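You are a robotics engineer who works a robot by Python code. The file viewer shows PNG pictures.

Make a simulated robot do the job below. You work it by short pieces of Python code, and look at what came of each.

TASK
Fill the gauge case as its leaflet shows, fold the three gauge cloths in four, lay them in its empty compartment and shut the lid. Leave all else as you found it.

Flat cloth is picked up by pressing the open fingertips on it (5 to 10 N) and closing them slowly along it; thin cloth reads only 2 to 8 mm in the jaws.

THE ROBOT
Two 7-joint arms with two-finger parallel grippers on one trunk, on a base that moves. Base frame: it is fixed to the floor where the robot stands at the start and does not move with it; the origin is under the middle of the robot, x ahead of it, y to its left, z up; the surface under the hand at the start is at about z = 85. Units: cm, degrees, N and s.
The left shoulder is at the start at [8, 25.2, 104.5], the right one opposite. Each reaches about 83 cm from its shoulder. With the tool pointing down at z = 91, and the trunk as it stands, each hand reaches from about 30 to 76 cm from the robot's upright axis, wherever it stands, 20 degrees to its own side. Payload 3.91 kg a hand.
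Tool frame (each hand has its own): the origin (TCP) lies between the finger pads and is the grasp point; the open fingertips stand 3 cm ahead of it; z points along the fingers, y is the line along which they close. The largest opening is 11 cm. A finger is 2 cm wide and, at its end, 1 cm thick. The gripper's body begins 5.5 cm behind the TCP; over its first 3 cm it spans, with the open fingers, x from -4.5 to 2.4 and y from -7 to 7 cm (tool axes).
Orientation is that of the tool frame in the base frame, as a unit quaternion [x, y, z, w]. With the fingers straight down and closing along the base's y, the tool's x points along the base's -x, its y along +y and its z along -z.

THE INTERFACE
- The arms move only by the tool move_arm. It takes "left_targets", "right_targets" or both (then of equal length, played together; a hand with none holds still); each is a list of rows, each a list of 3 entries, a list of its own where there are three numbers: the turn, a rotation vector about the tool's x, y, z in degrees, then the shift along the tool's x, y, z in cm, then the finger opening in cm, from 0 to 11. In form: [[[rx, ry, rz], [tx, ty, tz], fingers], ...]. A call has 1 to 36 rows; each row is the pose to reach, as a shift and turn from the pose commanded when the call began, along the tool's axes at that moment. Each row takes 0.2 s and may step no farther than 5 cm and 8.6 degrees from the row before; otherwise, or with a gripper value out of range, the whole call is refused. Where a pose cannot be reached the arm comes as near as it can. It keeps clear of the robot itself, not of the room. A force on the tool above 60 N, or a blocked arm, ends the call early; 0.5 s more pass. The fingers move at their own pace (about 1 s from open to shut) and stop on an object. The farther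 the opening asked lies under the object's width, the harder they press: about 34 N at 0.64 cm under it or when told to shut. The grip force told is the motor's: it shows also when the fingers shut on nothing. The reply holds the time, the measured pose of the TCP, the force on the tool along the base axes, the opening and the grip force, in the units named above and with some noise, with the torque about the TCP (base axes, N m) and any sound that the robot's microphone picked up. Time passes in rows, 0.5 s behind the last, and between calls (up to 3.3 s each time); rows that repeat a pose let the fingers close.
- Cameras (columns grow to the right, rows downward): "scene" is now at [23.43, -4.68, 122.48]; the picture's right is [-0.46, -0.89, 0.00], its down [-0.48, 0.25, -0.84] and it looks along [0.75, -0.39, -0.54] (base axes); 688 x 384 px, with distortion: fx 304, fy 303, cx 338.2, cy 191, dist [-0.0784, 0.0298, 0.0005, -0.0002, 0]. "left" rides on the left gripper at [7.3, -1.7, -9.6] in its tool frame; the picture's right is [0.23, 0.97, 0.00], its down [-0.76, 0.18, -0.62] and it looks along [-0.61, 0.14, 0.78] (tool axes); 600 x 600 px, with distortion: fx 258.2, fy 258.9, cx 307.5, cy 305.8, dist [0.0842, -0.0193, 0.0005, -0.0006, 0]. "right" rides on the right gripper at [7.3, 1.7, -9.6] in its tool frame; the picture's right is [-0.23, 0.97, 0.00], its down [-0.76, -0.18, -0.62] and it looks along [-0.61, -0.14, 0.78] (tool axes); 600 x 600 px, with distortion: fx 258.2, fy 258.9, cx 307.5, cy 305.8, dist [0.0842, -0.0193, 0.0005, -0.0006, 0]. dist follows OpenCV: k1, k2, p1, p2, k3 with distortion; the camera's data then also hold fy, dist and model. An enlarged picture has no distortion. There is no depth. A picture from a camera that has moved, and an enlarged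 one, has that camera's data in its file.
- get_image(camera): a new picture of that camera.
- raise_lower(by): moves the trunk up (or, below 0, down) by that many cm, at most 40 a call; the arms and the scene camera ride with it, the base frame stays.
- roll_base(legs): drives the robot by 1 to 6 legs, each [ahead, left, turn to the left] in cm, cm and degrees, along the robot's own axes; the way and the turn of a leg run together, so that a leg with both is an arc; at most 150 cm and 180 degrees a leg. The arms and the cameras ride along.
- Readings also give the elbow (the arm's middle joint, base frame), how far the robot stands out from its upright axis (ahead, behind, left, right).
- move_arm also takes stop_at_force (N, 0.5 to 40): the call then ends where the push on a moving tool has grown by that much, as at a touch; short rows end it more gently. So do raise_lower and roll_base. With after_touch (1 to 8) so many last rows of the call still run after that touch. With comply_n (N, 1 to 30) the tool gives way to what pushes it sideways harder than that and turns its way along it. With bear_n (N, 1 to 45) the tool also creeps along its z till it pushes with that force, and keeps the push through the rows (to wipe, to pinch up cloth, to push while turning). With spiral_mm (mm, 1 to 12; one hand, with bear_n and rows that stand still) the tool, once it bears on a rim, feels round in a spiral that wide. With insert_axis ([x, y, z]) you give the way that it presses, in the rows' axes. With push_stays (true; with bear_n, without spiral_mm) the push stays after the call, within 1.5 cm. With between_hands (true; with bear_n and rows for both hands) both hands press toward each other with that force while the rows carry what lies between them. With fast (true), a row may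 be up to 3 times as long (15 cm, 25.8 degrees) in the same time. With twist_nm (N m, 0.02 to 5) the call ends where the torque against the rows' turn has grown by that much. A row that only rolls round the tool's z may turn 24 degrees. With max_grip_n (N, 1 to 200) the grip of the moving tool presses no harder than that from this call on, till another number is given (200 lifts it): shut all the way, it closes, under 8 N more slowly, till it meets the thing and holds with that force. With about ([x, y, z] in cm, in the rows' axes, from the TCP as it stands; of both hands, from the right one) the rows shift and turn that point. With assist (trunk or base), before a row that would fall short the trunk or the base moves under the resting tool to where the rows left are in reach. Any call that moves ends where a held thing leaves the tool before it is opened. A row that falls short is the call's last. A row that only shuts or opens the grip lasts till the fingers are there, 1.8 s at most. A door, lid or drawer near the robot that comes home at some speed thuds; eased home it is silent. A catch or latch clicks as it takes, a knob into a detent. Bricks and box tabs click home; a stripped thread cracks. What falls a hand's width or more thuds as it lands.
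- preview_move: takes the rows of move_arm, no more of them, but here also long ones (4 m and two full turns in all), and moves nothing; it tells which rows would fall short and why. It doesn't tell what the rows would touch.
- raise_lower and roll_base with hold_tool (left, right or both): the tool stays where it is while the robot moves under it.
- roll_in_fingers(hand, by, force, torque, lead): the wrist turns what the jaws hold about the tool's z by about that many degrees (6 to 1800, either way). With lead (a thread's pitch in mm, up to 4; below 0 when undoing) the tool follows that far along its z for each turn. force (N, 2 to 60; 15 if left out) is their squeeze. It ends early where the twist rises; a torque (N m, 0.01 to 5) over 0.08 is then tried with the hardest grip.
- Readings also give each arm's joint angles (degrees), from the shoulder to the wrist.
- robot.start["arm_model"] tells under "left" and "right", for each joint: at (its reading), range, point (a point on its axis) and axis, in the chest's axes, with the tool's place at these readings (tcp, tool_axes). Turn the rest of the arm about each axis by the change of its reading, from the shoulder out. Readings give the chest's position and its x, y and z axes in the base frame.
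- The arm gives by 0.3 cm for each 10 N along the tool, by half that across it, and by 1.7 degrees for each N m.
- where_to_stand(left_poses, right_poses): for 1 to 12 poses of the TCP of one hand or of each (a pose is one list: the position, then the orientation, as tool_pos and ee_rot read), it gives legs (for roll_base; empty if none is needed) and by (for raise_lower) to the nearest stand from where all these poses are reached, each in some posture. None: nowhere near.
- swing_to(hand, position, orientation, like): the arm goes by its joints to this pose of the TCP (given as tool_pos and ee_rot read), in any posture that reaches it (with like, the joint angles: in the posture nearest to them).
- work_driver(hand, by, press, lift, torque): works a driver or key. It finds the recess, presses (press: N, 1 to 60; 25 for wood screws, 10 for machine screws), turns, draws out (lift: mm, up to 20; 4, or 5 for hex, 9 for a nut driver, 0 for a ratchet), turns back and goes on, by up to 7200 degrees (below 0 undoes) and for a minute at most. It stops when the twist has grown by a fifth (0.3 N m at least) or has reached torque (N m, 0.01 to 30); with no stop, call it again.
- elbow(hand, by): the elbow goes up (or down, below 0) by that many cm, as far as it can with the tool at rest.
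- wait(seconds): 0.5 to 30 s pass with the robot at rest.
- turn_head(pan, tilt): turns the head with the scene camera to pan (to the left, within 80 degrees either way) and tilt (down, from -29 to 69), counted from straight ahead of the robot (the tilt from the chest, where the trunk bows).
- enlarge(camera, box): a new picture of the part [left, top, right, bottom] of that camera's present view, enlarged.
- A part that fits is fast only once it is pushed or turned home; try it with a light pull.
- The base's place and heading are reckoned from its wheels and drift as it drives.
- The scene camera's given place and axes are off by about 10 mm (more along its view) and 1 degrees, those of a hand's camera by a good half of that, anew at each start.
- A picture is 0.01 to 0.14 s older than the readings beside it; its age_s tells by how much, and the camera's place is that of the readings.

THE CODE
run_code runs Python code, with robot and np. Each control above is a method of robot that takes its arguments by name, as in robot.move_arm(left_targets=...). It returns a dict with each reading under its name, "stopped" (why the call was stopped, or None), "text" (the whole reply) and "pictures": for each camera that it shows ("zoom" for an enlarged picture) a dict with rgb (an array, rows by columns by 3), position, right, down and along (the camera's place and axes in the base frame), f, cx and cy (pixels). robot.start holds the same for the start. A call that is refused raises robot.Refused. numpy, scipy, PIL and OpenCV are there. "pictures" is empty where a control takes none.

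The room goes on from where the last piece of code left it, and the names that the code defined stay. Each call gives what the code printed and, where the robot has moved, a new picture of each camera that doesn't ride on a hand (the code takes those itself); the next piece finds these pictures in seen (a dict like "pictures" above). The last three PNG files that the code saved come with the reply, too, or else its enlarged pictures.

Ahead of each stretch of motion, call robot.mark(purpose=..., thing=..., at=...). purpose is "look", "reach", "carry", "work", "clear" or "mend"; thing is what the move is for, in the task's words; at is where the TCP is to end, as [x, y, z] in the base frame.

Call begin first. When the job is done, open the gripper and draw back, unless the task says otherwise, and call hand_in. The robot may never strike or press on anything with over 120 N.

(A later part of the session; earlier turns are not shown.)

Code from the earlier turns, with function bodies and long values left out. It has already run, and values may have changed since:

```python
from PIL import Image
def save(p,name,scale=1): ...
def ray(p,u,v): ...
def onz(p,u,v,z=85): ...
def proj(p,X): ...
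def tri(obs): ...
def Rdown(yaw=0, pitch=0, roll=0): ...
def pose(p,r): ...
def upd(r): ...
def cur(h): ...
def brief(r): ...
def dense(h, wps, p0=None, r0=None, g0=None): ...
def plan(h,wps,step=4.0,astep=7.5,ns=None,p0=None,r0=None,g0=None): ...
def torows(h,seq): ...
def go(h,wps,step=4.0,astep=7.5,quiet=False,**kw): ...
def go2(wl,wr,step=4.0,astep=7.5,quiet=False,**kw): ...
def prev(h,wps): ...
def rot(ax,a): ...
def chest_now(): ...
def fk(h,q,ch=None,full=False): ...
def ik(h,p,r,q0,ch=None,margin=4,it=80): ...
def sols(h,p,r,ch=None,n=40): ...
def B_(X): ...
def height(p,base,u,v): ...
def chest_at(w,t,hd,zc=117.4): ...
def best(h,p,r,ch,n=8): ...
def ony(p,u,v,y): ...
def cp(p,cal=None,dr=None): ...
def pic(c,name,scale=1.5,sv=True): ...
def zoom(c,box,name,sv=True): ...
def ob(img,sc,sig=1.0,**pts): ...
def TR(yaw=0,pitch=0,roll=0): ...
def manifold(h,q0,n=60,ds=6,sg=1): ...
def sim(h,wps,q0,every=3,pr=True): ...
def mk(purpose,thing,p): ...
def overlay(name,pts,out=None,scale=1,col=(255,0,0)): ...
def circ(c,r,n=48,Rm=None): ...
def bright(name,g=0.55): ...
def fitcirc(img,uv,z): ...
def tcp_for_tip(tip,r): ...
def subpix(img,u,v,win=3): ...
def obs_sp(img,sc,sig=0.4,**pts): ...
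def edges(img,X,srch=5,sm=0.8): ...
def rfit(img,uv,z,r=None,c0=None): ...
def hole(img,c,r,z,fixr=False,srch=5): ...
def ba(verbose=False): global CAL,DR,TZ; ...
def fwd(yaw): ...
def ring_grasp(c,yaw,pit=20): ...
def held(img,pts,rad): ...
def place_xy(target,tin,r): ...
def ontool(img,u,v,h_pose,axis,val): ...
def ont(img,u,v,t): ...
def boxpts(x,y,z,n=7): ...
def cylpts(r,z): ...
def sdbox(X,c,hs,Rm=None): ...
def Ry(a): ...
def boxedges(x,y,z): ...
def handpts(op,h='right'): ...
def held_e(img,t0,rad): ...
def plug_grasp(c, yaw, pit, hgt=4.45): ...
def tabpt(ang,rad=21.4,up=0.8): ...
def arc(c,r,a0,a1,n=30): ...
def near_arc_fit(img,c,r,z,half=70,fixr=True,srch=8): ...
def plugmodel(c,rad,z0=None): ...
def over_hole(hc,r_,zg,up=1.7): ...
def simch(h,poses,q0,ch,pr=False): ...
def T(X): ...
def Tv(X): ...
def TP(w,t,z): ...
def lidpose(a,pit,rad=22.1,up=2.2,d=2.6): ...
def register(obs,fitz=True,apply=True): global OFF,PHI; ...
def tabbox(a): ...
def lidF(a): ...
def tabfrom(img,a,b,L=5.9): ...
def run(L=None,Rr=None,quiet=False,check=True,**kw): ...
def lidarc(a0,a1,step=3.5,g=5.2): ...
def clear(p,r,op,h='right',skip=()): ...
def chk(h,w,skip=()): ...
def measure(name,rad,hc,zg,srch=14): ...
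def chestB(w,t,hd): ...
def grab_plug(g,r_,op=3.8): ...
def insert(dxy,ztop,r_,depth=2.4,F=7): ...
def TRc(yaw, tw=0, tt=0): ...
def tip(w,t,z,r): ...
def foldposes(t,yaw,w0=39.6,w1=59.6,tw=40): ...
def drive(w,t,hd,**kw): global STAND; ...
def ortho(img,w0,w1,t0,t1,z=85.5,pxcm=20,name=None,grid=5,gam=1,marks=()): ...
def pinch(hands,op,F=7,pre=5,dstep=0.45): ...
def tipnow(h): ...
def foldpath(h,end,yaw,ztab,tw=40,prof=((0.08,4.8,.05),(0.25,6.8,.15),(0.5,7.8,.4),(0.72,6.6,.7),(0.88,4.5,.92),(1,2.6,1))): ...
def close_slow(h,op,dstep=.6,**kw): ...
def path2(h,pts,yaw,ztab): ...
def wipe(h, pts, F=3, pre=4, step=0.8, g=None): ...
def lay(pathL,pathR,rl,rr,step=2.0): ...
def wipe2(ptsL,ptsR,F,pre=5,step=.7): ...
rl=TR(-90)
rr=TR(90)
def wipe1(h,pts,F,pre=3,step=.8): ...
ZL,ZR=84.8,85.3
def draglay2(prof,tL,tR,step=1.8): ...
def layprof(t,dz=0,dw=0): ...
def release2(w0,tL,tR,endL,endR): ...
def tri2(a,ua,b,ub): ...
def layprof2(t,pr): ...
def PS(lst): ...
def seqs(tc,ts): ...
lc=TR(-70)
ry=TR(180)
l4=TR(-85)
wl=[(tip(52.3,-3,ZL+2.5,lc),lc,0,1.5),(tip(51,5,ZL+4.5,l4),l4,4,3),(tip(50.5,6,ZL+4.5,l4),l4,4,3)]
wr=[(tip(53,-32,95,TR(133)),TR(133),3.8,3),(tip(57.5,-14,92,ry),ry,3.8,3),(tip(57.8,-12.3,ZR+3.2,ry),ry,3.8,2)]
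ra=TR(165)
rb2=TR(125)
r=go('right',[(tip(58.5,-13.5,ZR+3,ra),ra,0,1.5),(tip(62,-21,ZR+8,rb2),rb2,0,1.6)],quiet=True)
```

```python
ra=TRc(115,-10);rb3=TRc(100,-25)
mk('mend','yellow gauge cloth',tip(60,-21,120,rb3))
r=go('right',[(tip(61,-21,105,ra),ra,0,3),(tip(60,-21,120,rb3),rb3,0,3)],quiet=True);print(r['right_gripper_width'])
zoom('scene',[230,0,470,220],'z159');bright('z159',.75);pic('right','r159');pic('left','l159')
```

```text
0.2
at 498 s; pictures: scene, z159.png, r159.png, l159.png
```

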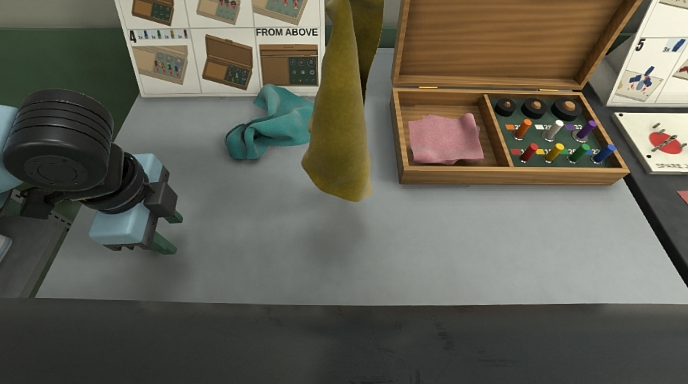

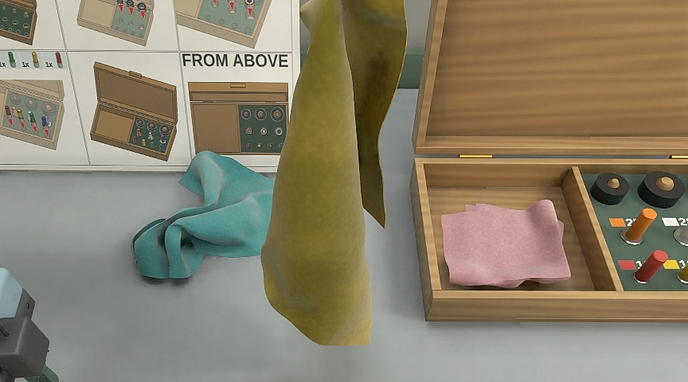

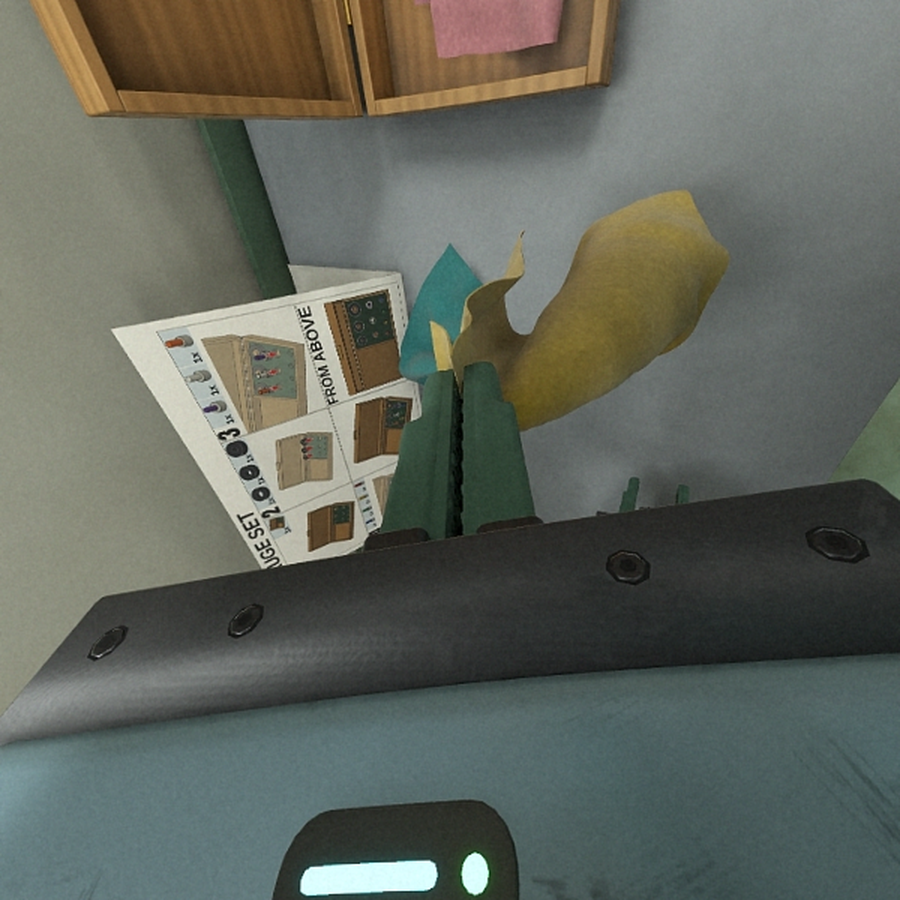

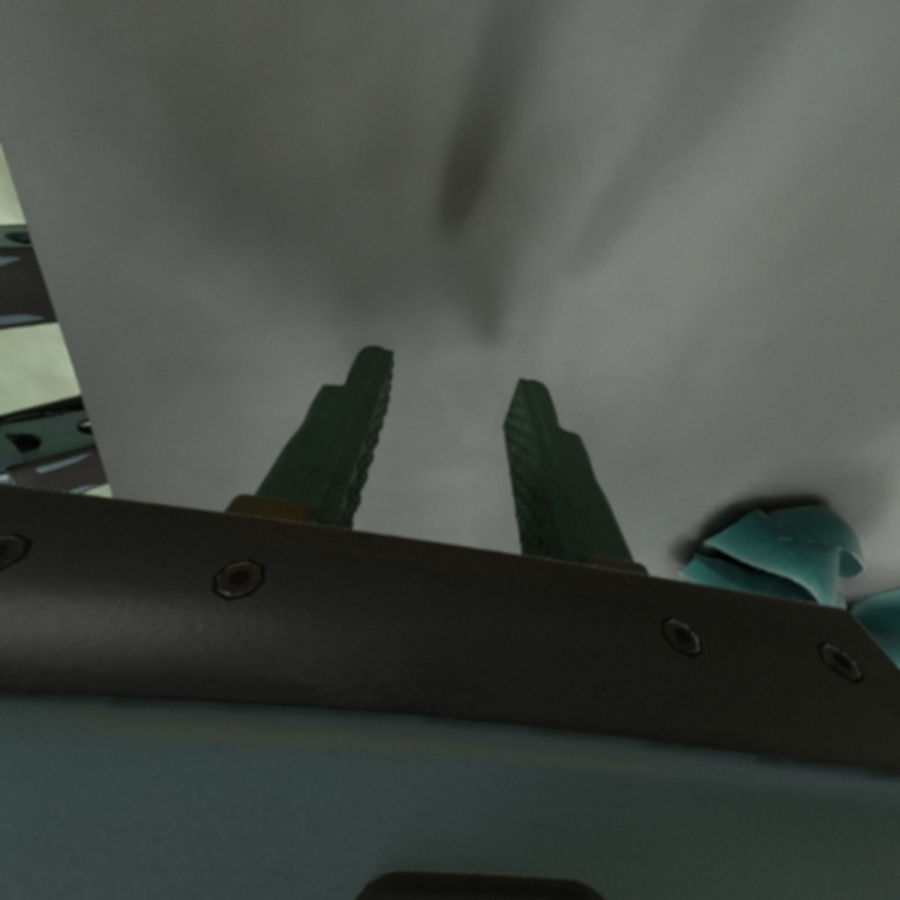

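```python
robot.mark(purpose='look',thing='yellow gauge cloth',at=[float(x) for x in cur('right')[0]])
upd(robot.turn_head(pan=0,tilt=32))
pic('scene','s160',scale=2)
zoom('right',[260,110,500,320],'z160');bright('z160',.7)
```

```text
at 500 s; pictures: scene, s160.png, z160.png
```

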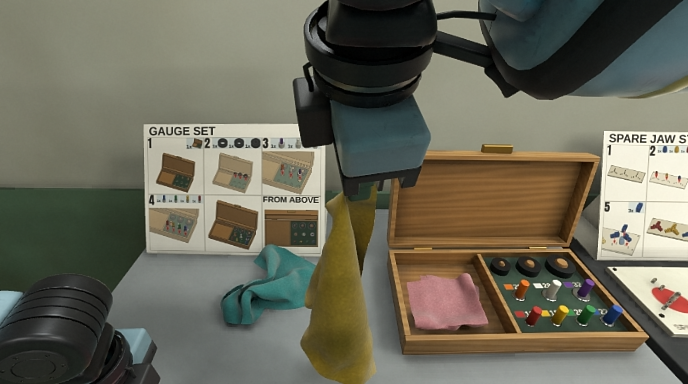

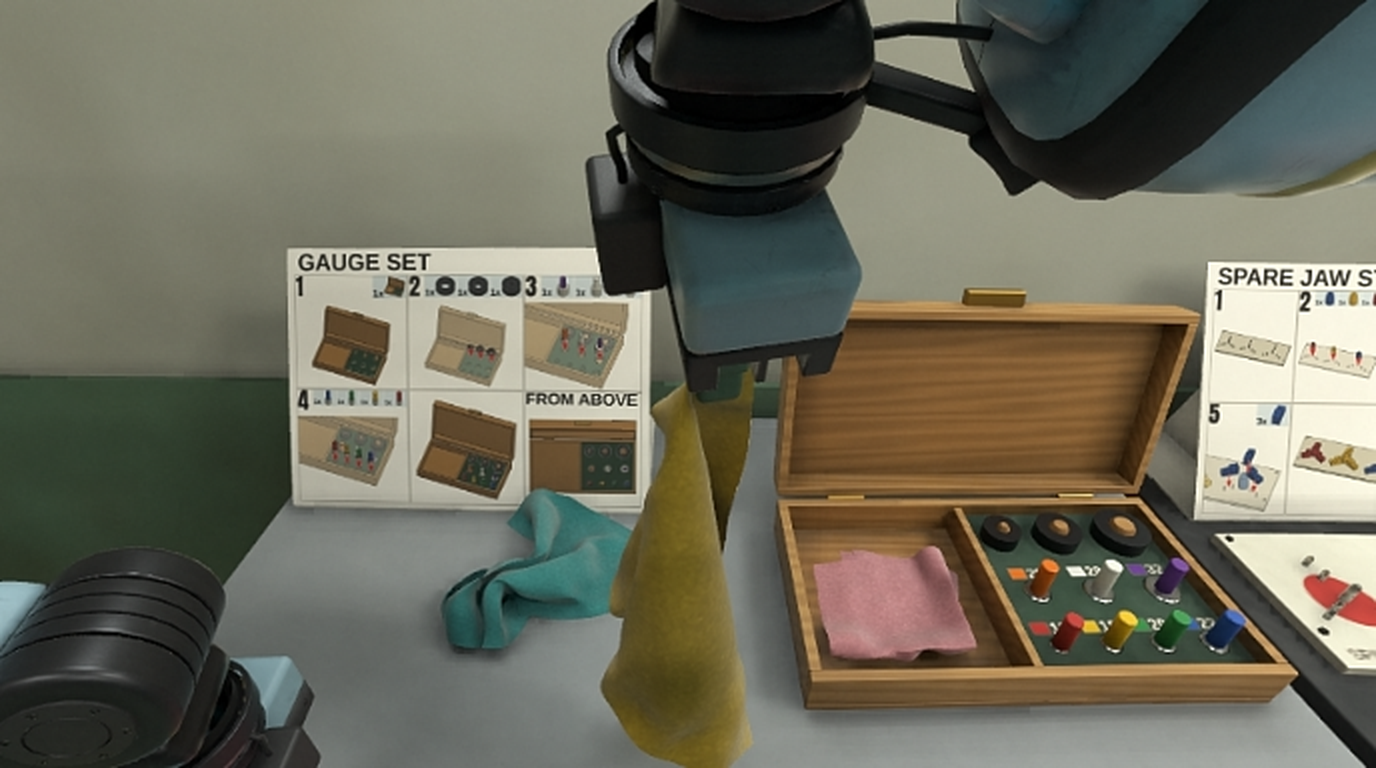

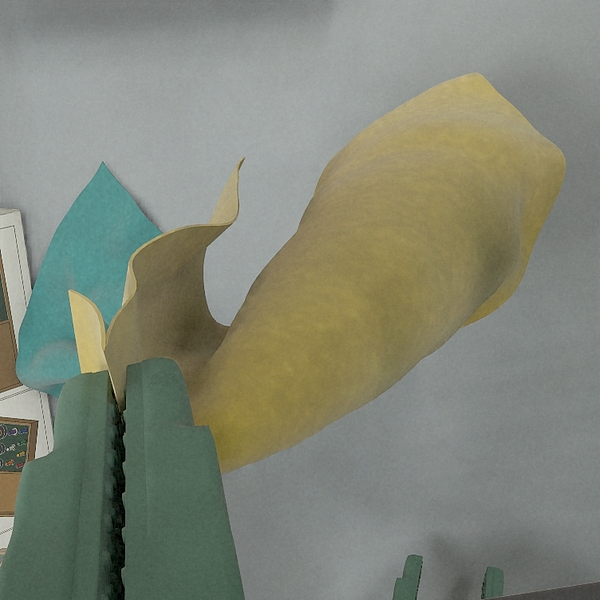

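```python
a=cp('z159');b=cp('z160')
print('C3',tri2(a,(385,228),b,(243,158)))
for ua in [(370,343),(320,343),(268,300),(262,255)]:
    for ub in [(478,73),(565,155),(470,325)]: print(ua,ub,tri2(a,ua,b,ub))
zoom('scene',[270,180,420,384],'z161');bright('z161',.65)
```

```text
C3 (array([ 62.8, -22.8, 100.9]), np.float64(2.24))
(370, 343) (478, 73) (array([ 55.6, -23.3,  92.8]), np.float64(0.9))
(370, 343) (565, 155) (array([ 51.8, -22.1,  99.9]), np.float64(0.29))
(370, 343) (470, 325) (array([ 51.7, -19.7, 103.9]), np.float64(6.06))
(320, 343) (478, 73) (array([ 55.9, -21. ,  91.6]), np.float64(5.24))
(320, 343) (565, 155) (array([ 52.1, -20.1,  98.3]), np.float64(3.19))
(320, 343) (470, 325) (array([ 52.5, -17.2, 100.4]), np.float64(3.37))
(268, 300) (478, 73) (array([ 55. , -19.6, 100.5]), np.float64(9.85))
(268, 300) (565, 155) (array([ 52.3, -18.8, 103.5]), np.float64(7.48))
(268, 300) (470, 325) (array([ 53.6, -15.5, 101.9]), np.float64(1.47))
(262, 255) (478, 73) (array([ 54.7, -20. , 106.1]), np.float64(10.26))
(262, 255) (565, 155) (array([ 52.5, -19.3, 107.9]), np.float64(8.21))
(262, 255) (470, 325) (array([ 53.9, -16.3, 106.1]), np.float64(3.1))
at 500 s; pictures: z161.png
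```

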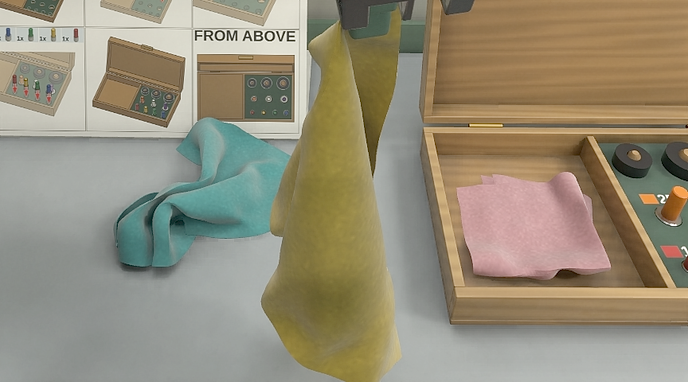

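```python
upd(robot.turn_head(pan=0,tilt=52))
zoom('scene',[270,20,420,270],'z162');bright('z162',.65)
zoom('right',[260,110,500,320],'z163');bright('z163',.7)
```

```text
at 501 s; pictures: scene, z162.png, z163.png
```

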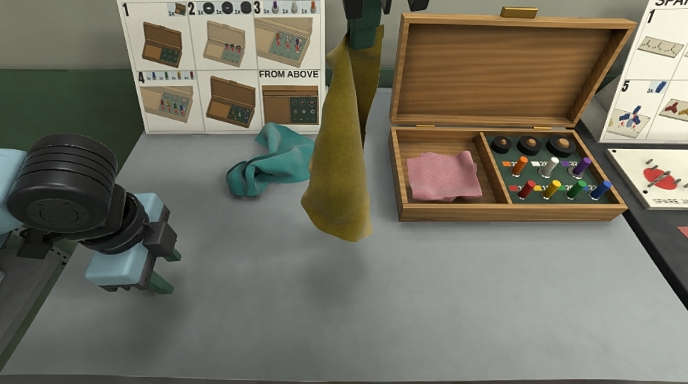

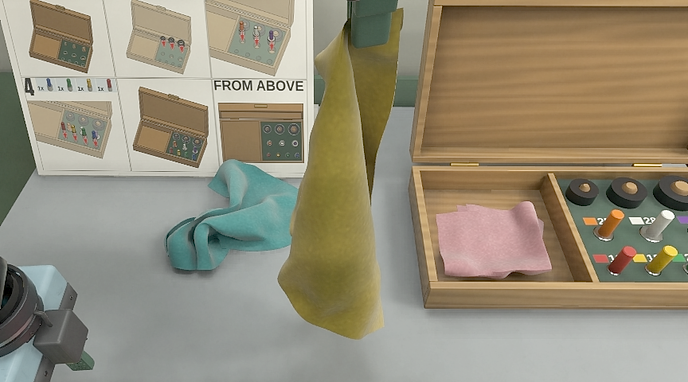

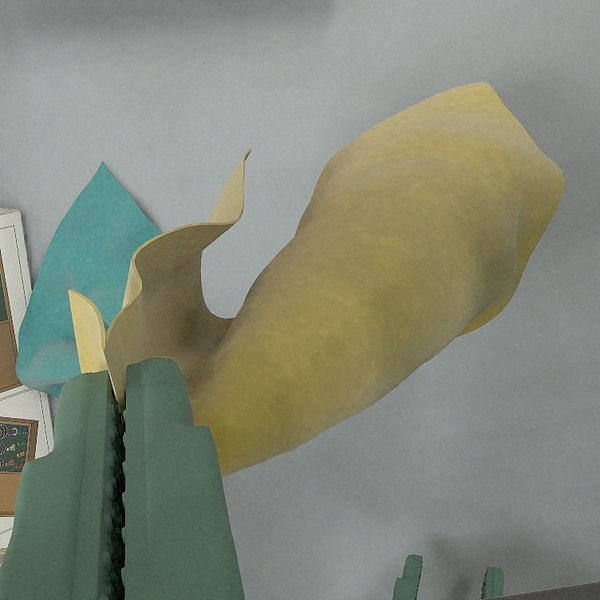

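```python
a=cp('z162');b=cp('z163')
for ua,ub in [((383,326),(487,84)),((360,339),(564,175)),((278,280),(465,335)),((310,322),(520,285))]: print(tri2(a,ua,b,ub))
for z in (97,99,101): print(T(onz(b,249,150,z+.17)).round(1))
```

```text
(array([ 55. , -23.5,  95. ]), np.float64(0.1))
(array([ 51.6, -21.1,  98.9]), np.float64(0.05))
(array([ 53.8, -15.4, 103.3]), np.float64(2.01))
(array([ 52.1, -17.2, 100.5]), np.float64(0.58))
[ 64.3 -21.3  97. ]
[ 63.7 -21.7  99. ]
[ 63.1 -22.1 101. ]
at 501 s; pictures: none, as the robot has not moved
```

```python
pts=[(57,-7,114,100,-18),(56.5,-8,109,100,-14),(56,-13,102,95,-10),(55,-21,94.5,90,-4),(54,-30,88,90,0)]
wr=[(tip(w_,t_,z,TRc(y,tw)),TRc(y,tw),0,2.4) for w_,t_,z,y,tw in pts]
wl=[(tip(52,15,ZL+8,rl),rl,4,3)]*3+[(tip(52,10,ZL+8,rl),rl,4,3)]*2
mk('mend','yellow gauge cloth',wr[-1][0])
r=go2(wl,wr,quiet=True);print(r['right_gripper_width'])
zoom('scene',[230,190,430,330],'z164');bright('z164',.7);ortho('z164',42,70,-34,2,z=85.5,pxcm=28,gam=.75,grid=2)
```

```text
0.2
at 507 s; pictures: scene, z164.png, o_z164.png
```

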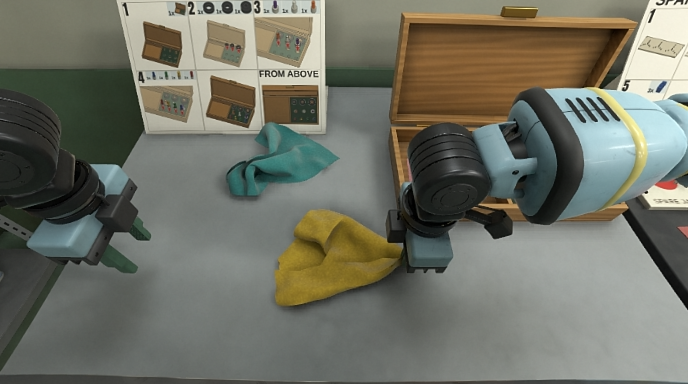

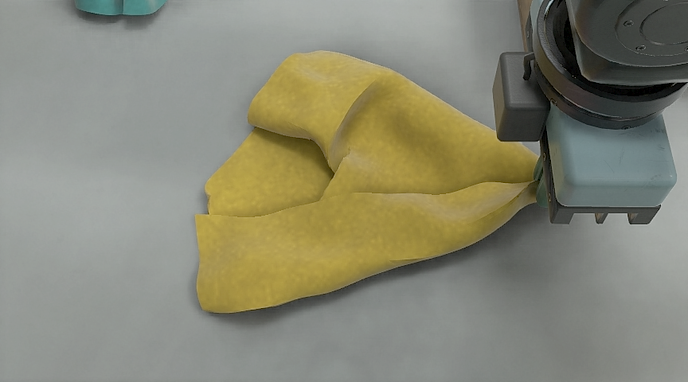

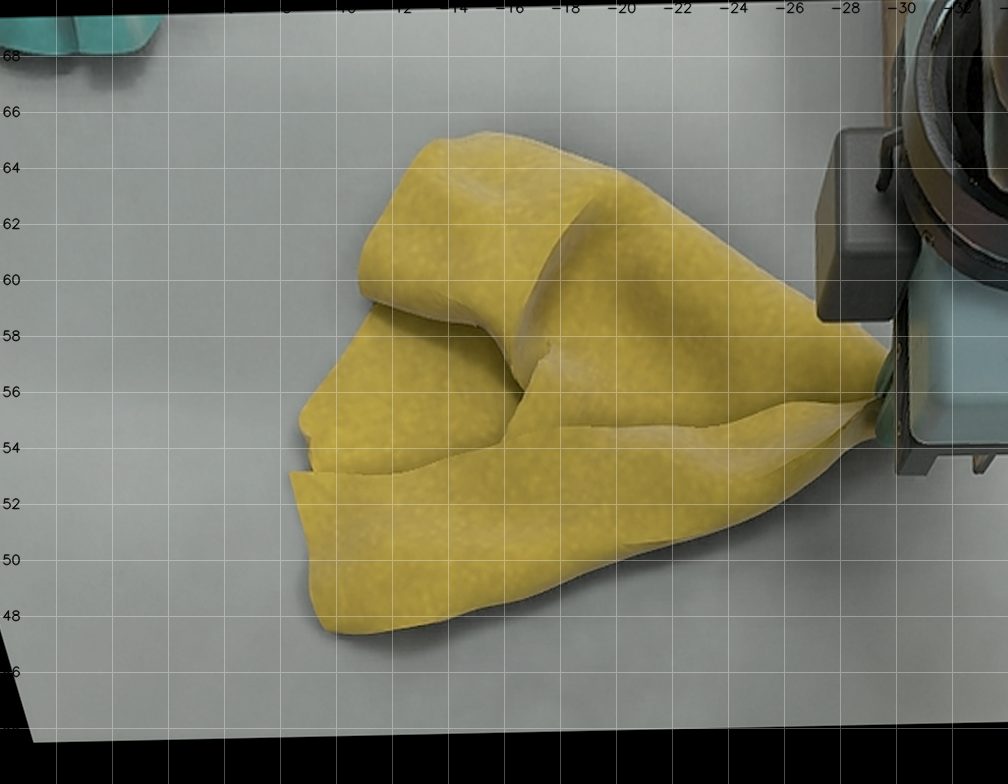

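```python
zoom('scene',[305,225,365,275],'z165');bright('z165',.7)
pic('right','r165');bright('r165',.7)
```

```text
at 507 s; pictures: z165.png, r165.png
```

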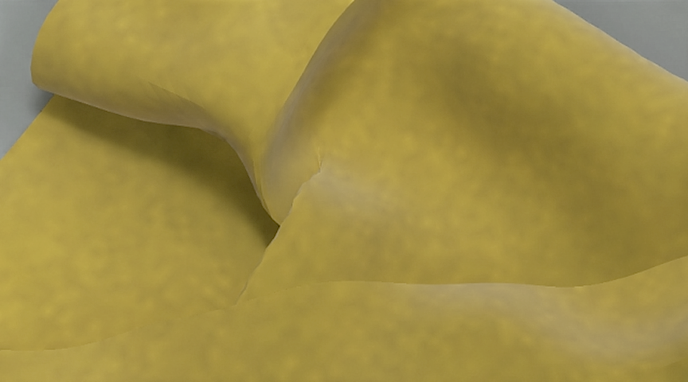

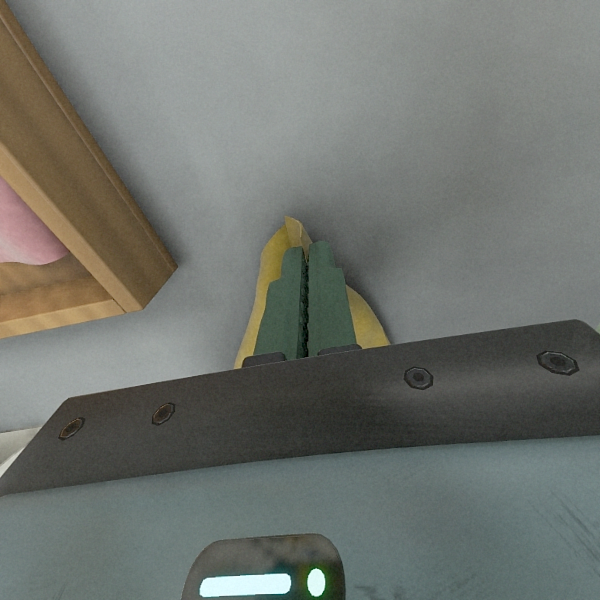

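```python
mk('mend','yellow gauge cloth',tip(56,-13,ZL+.5,rl))
r=go('left',[(tip(55.5,-9,ZL+7,rl),rl,0,3.5),(tip(55.8,-13,ZL+4,rl),rl,0,2)],quiet=True)
print(tipnow('left'))
zoom('left',[170,130,450,370],'z166');bright('z166',.7);pic('left','l166',sv=False);ortho('l166',46,68,-26,-4,z=85.2,pxcm=38,gam=.7,grid=2,marks=[tipnow('left')])
```

```text
[ 55.82 -12.94  88.76]
at 509 s; pictures: scene, z166.png, o_l166.png
```

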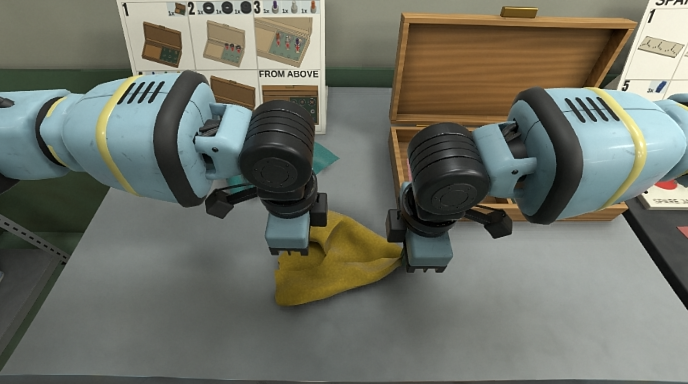

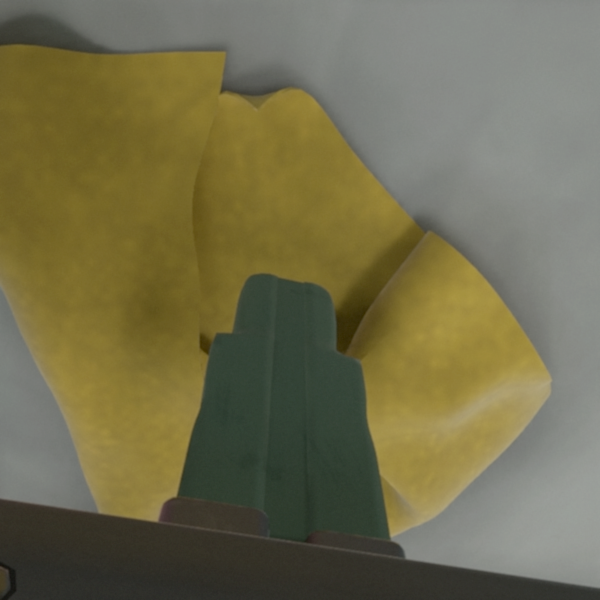

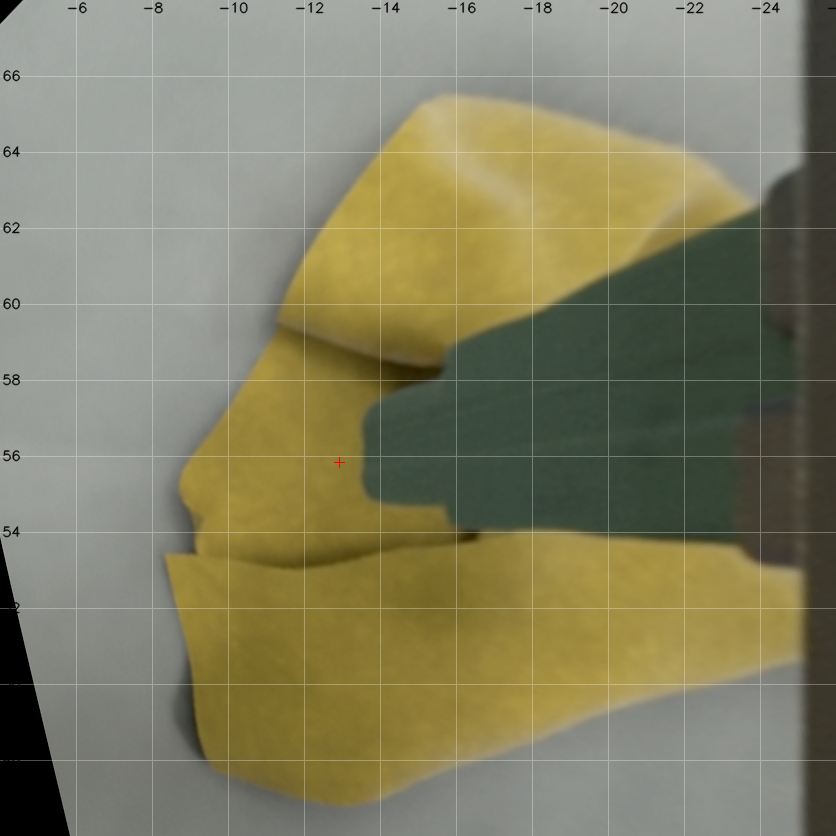

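```python
r=go('left',[(tip(56.2,-13,ZL+4.2,rl),rl,7,2)],quiet=True)
zoom('left',[230,220,410,365],'z167');bright('z167',.65);pic('left','l167');bright('l167',.65)
```

```text
at 510 s; pictures: scene, z167.png, l167.png
```

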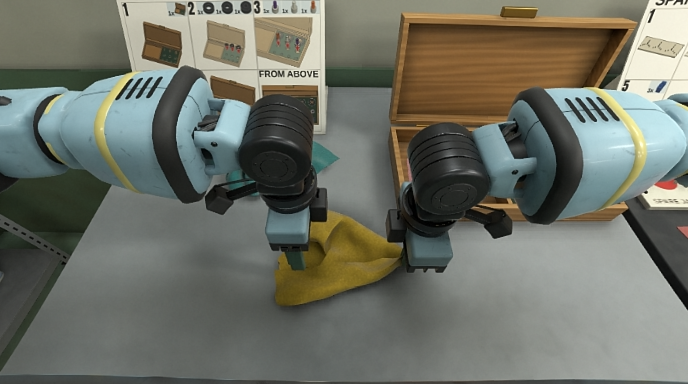

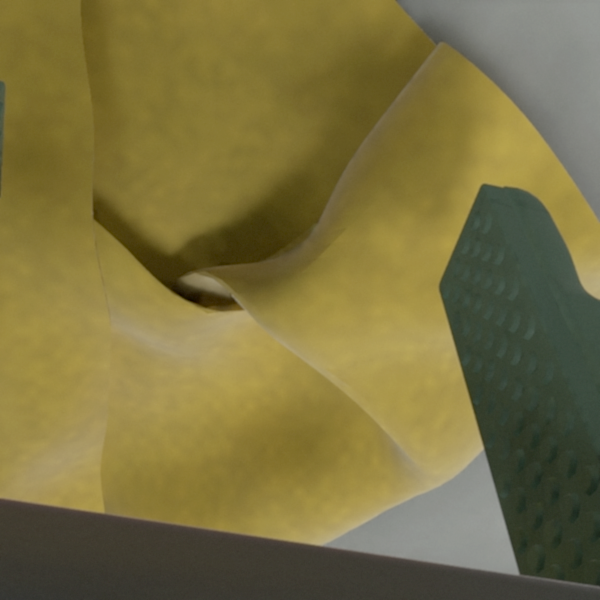

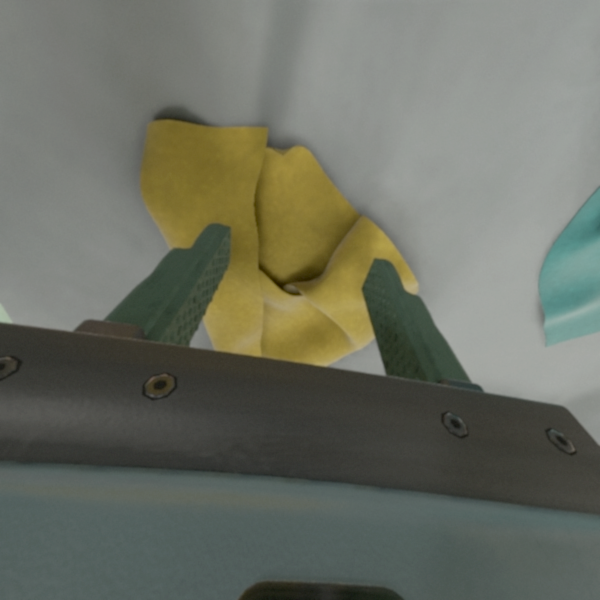

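```python
a=cp('z165');b=cp('z167');a2=cp('z164')
for nm,ua,ub in [('edge mid',(222,135),(318,225)),('tip',(272,215),(190,275)),('pucker',(320,168),(243,308)),('left end',(33,80),(440,43)),('jag end',(243,300),(95,220))]: print(nm,tri2(a,ua,b,ub))
print('ridge end',tri2(a2,(388,70),b,(425,485)))
ortho('z167',50,68,-26,-8,z=86.4,pxcm=44,gam=.65,grid=2)
```

```text
edge mid (array([ 58.3, -15.4,  85.5]), np.float64(0.08))
tip (array([ 55.9, -16.6,  86.3]), np.float64(0.03))
pucker (array([ 57.3, -17.6,  85.8]), np.float64(0.08))
left end (array([ 59.2, -11. ,  86.2]), np.float64(0.09))
jag end (array([ 53.9, -16. ,  86.1]), np.float64(0.2))
ridge end (array([ 62.1, -20. ,  87.9]), np.float64(0.28))
at 510 s; pictures: o_z167.png
```

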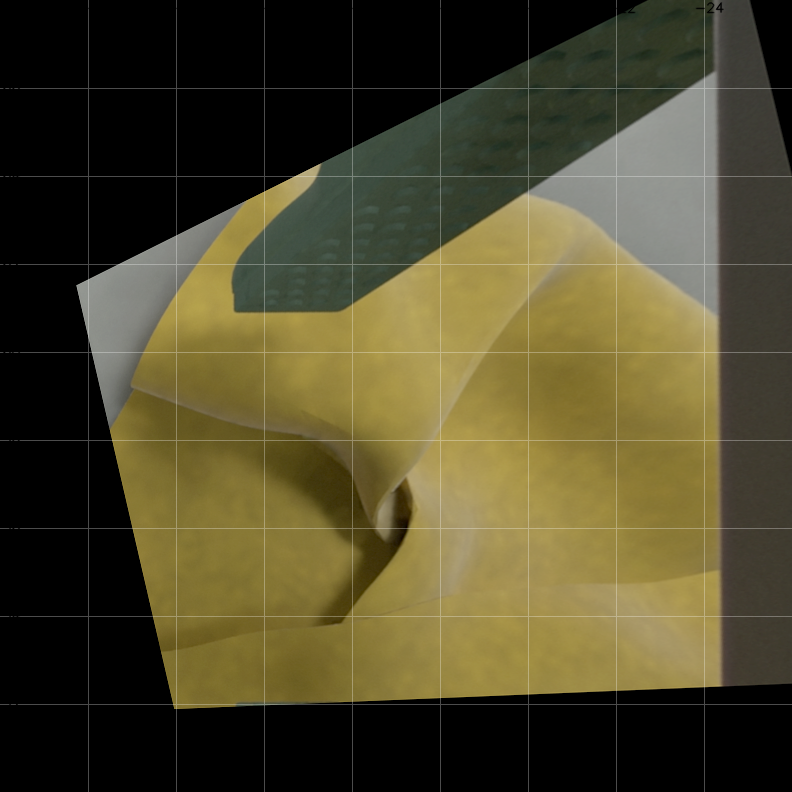

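```python
lh=TRc(-90,0,55);rh=TRc(90,-18)
wl=[(tip(56,-10,ZL+7,TRc(-90,0,8)),TRc(-90,0,8),6,3),(tip(56,-7,97,TRc(-90,0,30)),TRc(-90,0,30),6,3),(tip(56,-9,102,lh),lh,6,3)]
wr=[(tip(54.5,-29,93,rr),rr,0,3),(tip(56,-24,106,TRc(90,-8)),TRc(90,-8),0,3),(tip(57,-23,119,rh),rh,0,3)]
mk('mend','yellow gauge cloth',wl[-1][0])
r=go2(wl,wr,quiet=True);print(r['right_gripper_width'])
upd(robot.wait(seconds=1.5))
pic('left','l168');bright('l168',.7);zoom('scene',[250,20,450,270],'z168');bright('z168',.65);pic('right','r168');bright('r168',.7)
```

```text
0.2
at 515 s; pictures: scene, l168.png, z168.png, r168.png
```

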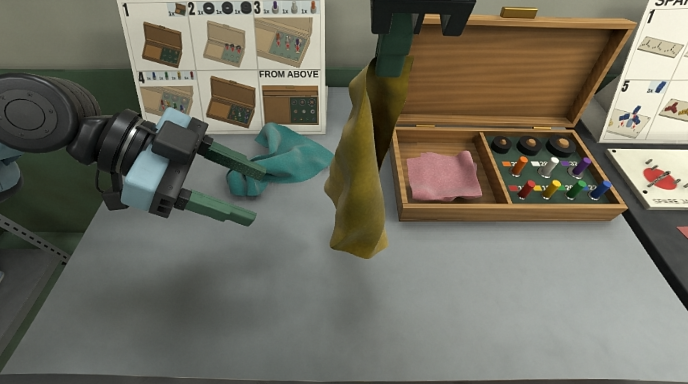

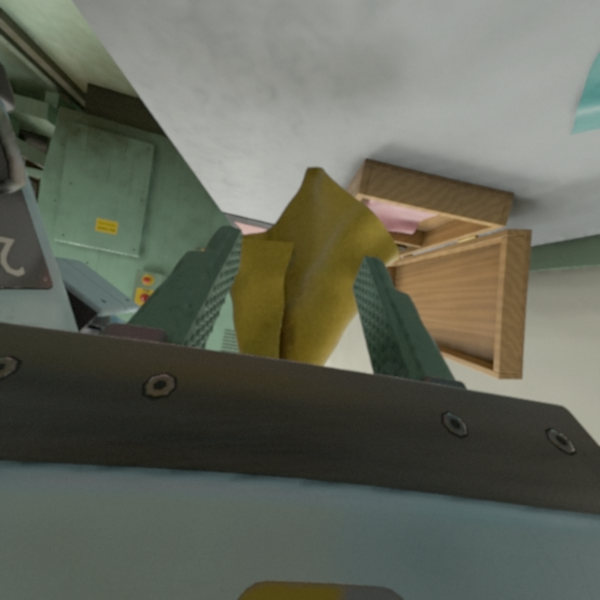

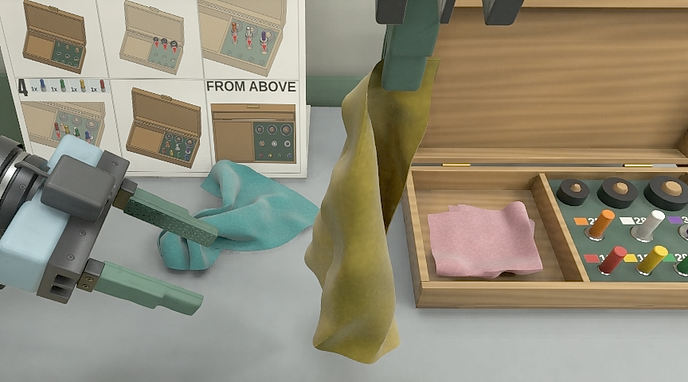

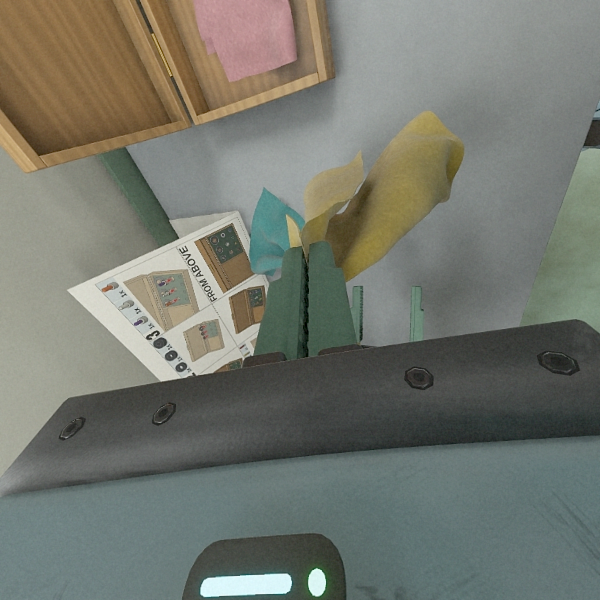

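```python
zoom('left',[205,150,425,370],'z169');bright('z169',.6)
im=Image.open('z169.png').rotate(180);im.save('z169r.png')
zoom('scene',[300,130,410,270],'z170');bright('z170',.6)
```

```text
at 515 s; pictures: z169.png, z169r.png, z170.png
```

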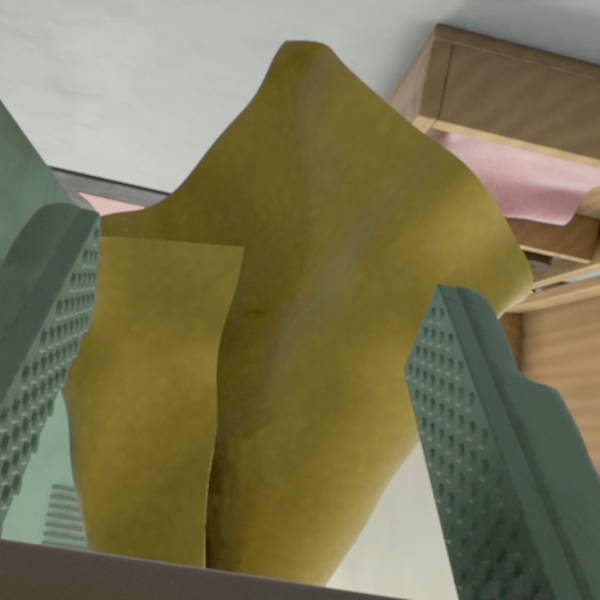

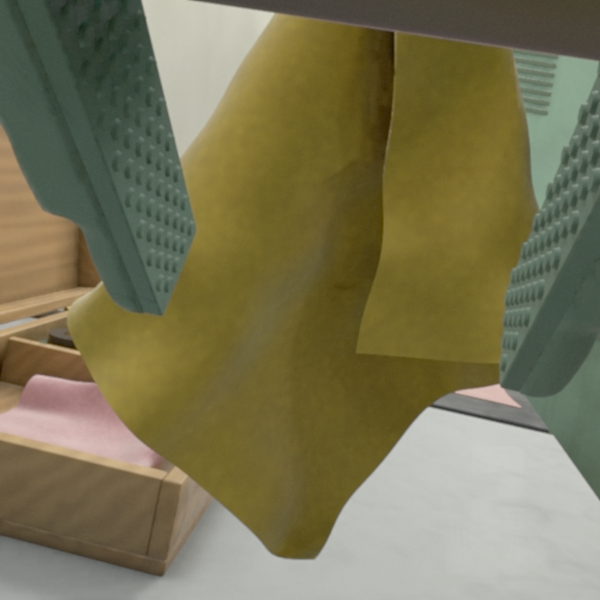

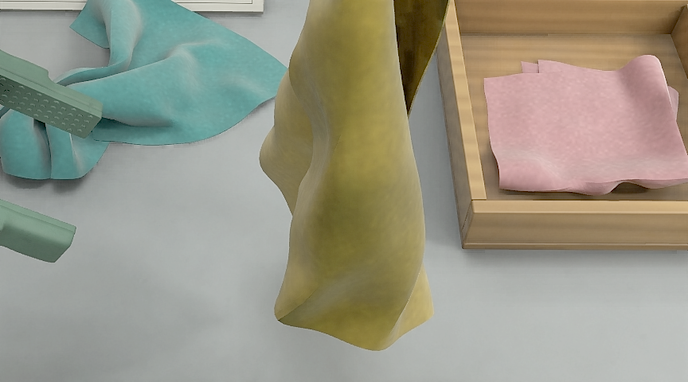

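```python
a=cp('z170');b=cp('z169');c=cp('r168')
for ua in [(432,318),(380,350),(275,318),(260,160)]:
    for ub in [(305,42),(243,247),(100,236),(532,285)]:
        x,e=tri2(a,ua,b,ub)
        if e<1.2: print(ua,ub,x,e)
for uc in [(430,111),(464,147),(360,152),(447,198)]:
    for ub in [(305,42),(243,247),(100,236),(532,285)]:
        x,e=tri2(c,uc,b,ub)
        if e<1.2: print('r',uc,ub,x,e)
for ub in [(305,42),(243,247),(100,236),(532,285),(207,560)]:
    o,d=ray(b,*ub);o=T(o);d=Tv(d);print(ub,[np.round(o+d*(t_-o[1])/d[1],1).tolist() for t_ in(-18,-20,-22,-24)])
print(tipnow('right'))
```

```text
(432, 318) (305, 42) [ 56.7 -26.8  88.4] 0.88
(432, 318) (100, 236) [ 50.6 -24.9  99. ] 0.56
(275, 318) (100, 236) [ 51.  -18.   99.8] 1.06
r (430, 111) (100, 236) [ 50.9 -25.2  98.8] 1.09
(305, 42) [[56.5, -18.0, 92.9], [56.7, -20.0, 91.9], [56.8, -22.0, 91.0], [56.9, -24.0, 90.0]]
(243, 247) [[55.8, -18.0, 99.5], [55.9, -20.0, 99.1], [55.9, -22.0, 98.7], [56.0, -24.0, 98.3]]
(100, 236) [[51.5, -18.0, 100.0], [51.2, -20.0, 99.7], [50.8, -22.0, 99.4], [50.5, -24.0, 99.0]]
(532, 285) [[65.3, -18.0, 98.7], [66.2, -20.0, 98.3], [67.1, -22.0, 97.8], [68.0, -24.0, 97.4]]
(207, 560) [[56.5, -18.0, 109.4], [56.6, -20.0, 109.9], [56.7, -22.0, 110.4], [56.8, -24.0, 110.8]]
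[ 57.03 -23.13 119.02]
at 515 s; pictures: none, as the robot has not moved
```

```python
rh2=TRc(160,-18)
mk('mend','yellow gauge cloth',tip(59,-23,119,rh2))
r=go2([(tip(54,-8,101,lh),lh,3.5,1)],[(tip(59,-23,119,rh2),rh2,0,2)],astep=6,quiet=True)
upd(robot.wait(seconds=1.5))
zoom('left',[185,130,425,370],'z171');bright('z171',.6);zoom('scene',[290,90,430,280],'z172');bright('z172',.6);pic('right','r172');bright('r172',.7)
```

```text
at 520 s; pictures: scene, z171.png, z172.png, r172.png
```

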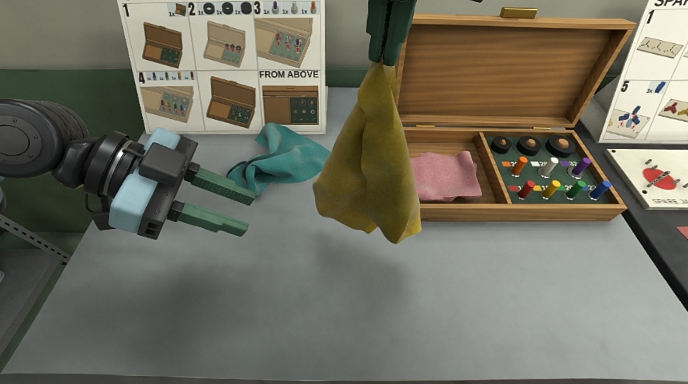

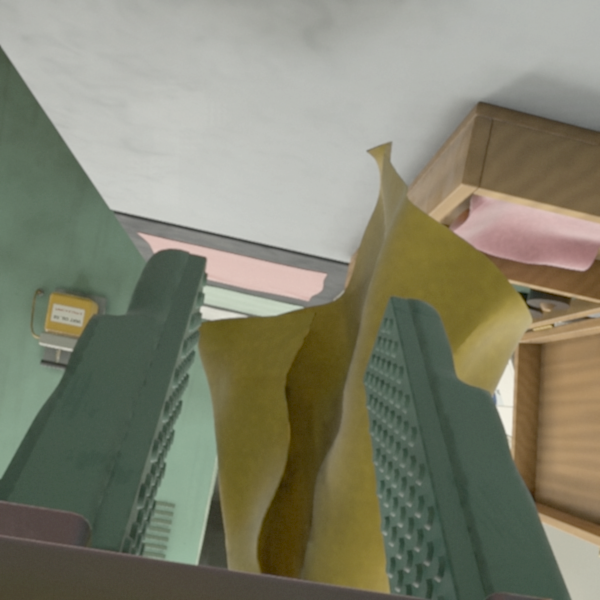

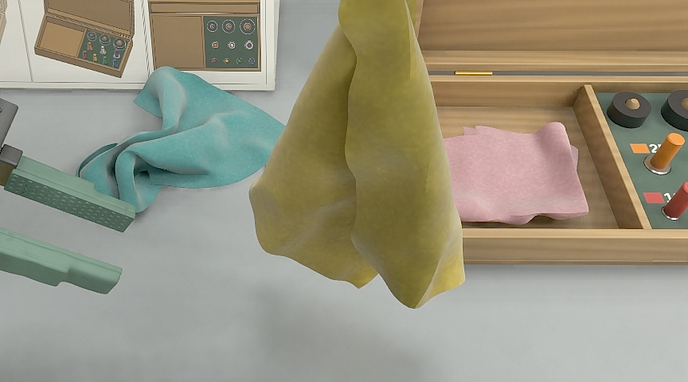

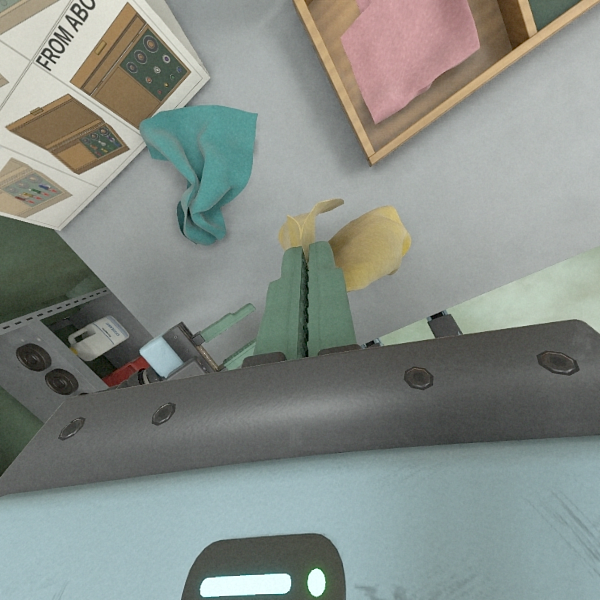

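```python
a=cp('z172');b=cp('z171');c=cp('r172')
print('C1',tri2(a,(353,236),b,(313,308)))
print('near lobe',tri2(a,(415,307),b,(200,322)))
print('C4',tri2(a,(358,289),b,(368,151)))
print('left lobe',tri2(a,(265,248),b,(402,200)),tri2(a,(250,188),b,(530,318)))
print('C3',tri2(c,(343,201),b,(530,318)))
print('edge up',tri2(a,(356,185),b,(288,385)),tri2(a,(345,150),b,(289,440)))
o,d=ray(c,343,201);o=T(o);d=Tv(d);print([np.round(o+d*(z-o[2])/d[2],1).tolist() for z in(98,100,102)])
print(tipnow('left'))
```

```text
C1 (array([ 56.3, -22.4,  98.9]), np.float64(0.97))
near lobe (array([ 51.1, -25.9,  99.8]), np.float64(0.02))
C4 (array([ 57. , -23.3,  91.3]), np.float64(0.12))
left lobe (array([ 57.6, -16.2,  95.5]), np.float64(0.39)) (array([ 61.7, -14.9,  98.4]), np.float64(0.79))
C3 (array([ 62.8, -23.5,  97. ]), np.float64(5.58))
edge up (array([ 56.4, -22.3, 102.8]), np.float64(2.64)) (array([ 56.9, -21.6, 105.2]), np.float64(2.99))
[[60.3, -24.7, 98.0], [60.3, -24.8, 100.0], [60.3, -24.9, 102.0]]
[ 53.98  -8.   101.  ]
at 520 s; pictures: none, as the robot has not moved
```

```python
wr=[(tip(59,-23,119,TRc(y,-15)),TRc(y,-15),0,2) for y in(70,-30)]
mk('mend','yellow gauge cloth',wr[-1][0])
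r=go('right',wr,astep=8,quiet=True)
upd(robot.wait(seconds=1.5))
zoom('left',[185,130,425,370],'z173');bright('z173',.6);zoom('scene',[290,90,430,280],'z174');bright('z174',.6);pic('right','r174');bright('r174',.7)
```

```text
Traceback (most recent call last):
  File "code226", line 3, in <module>
    r=go('right',wr,astep=8,quiet=True)
  File "code5", line 62, in go
    return run(**{'L' if h=='left' else 'Rr':seq},quiet=quiet,**kw)
  File "code88", line 12, in run
    if 'every row is in reach' not in t: raise RuntimeError(t)
                                         ^^^^^^^^^^^^^^^^^^^^^
RuntimeError: right hand would fall short: row 24, 25 (row 24: joint 6, 7 at its end (1 is at the shoulder); short by 0.0 cm and 77.0 degrees; another posture of the arm reaches the last pose; with assist the robot looks for a place from which the rows are in reach)
at 520 s; pictures: scene
```

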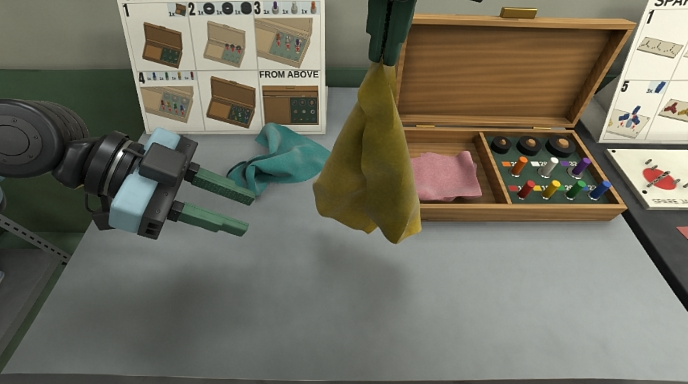

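```python
r=go('right',wr[:1],astep=8,quiet=True)
r=go('right',wr[1:],astep=8,quiet=True)
upd(robot.wait(seconds=1.0))
zoom('left',[185,130,425,370],'z173');bright('z173',.6);zoom('scene',[290,90,430,280],'z174');bright('z174',.6);pic('right','r174');bright('r174',.7)
```

```text
at 528 s; pictures: scene, z173.png, z174.png, r174.png
```

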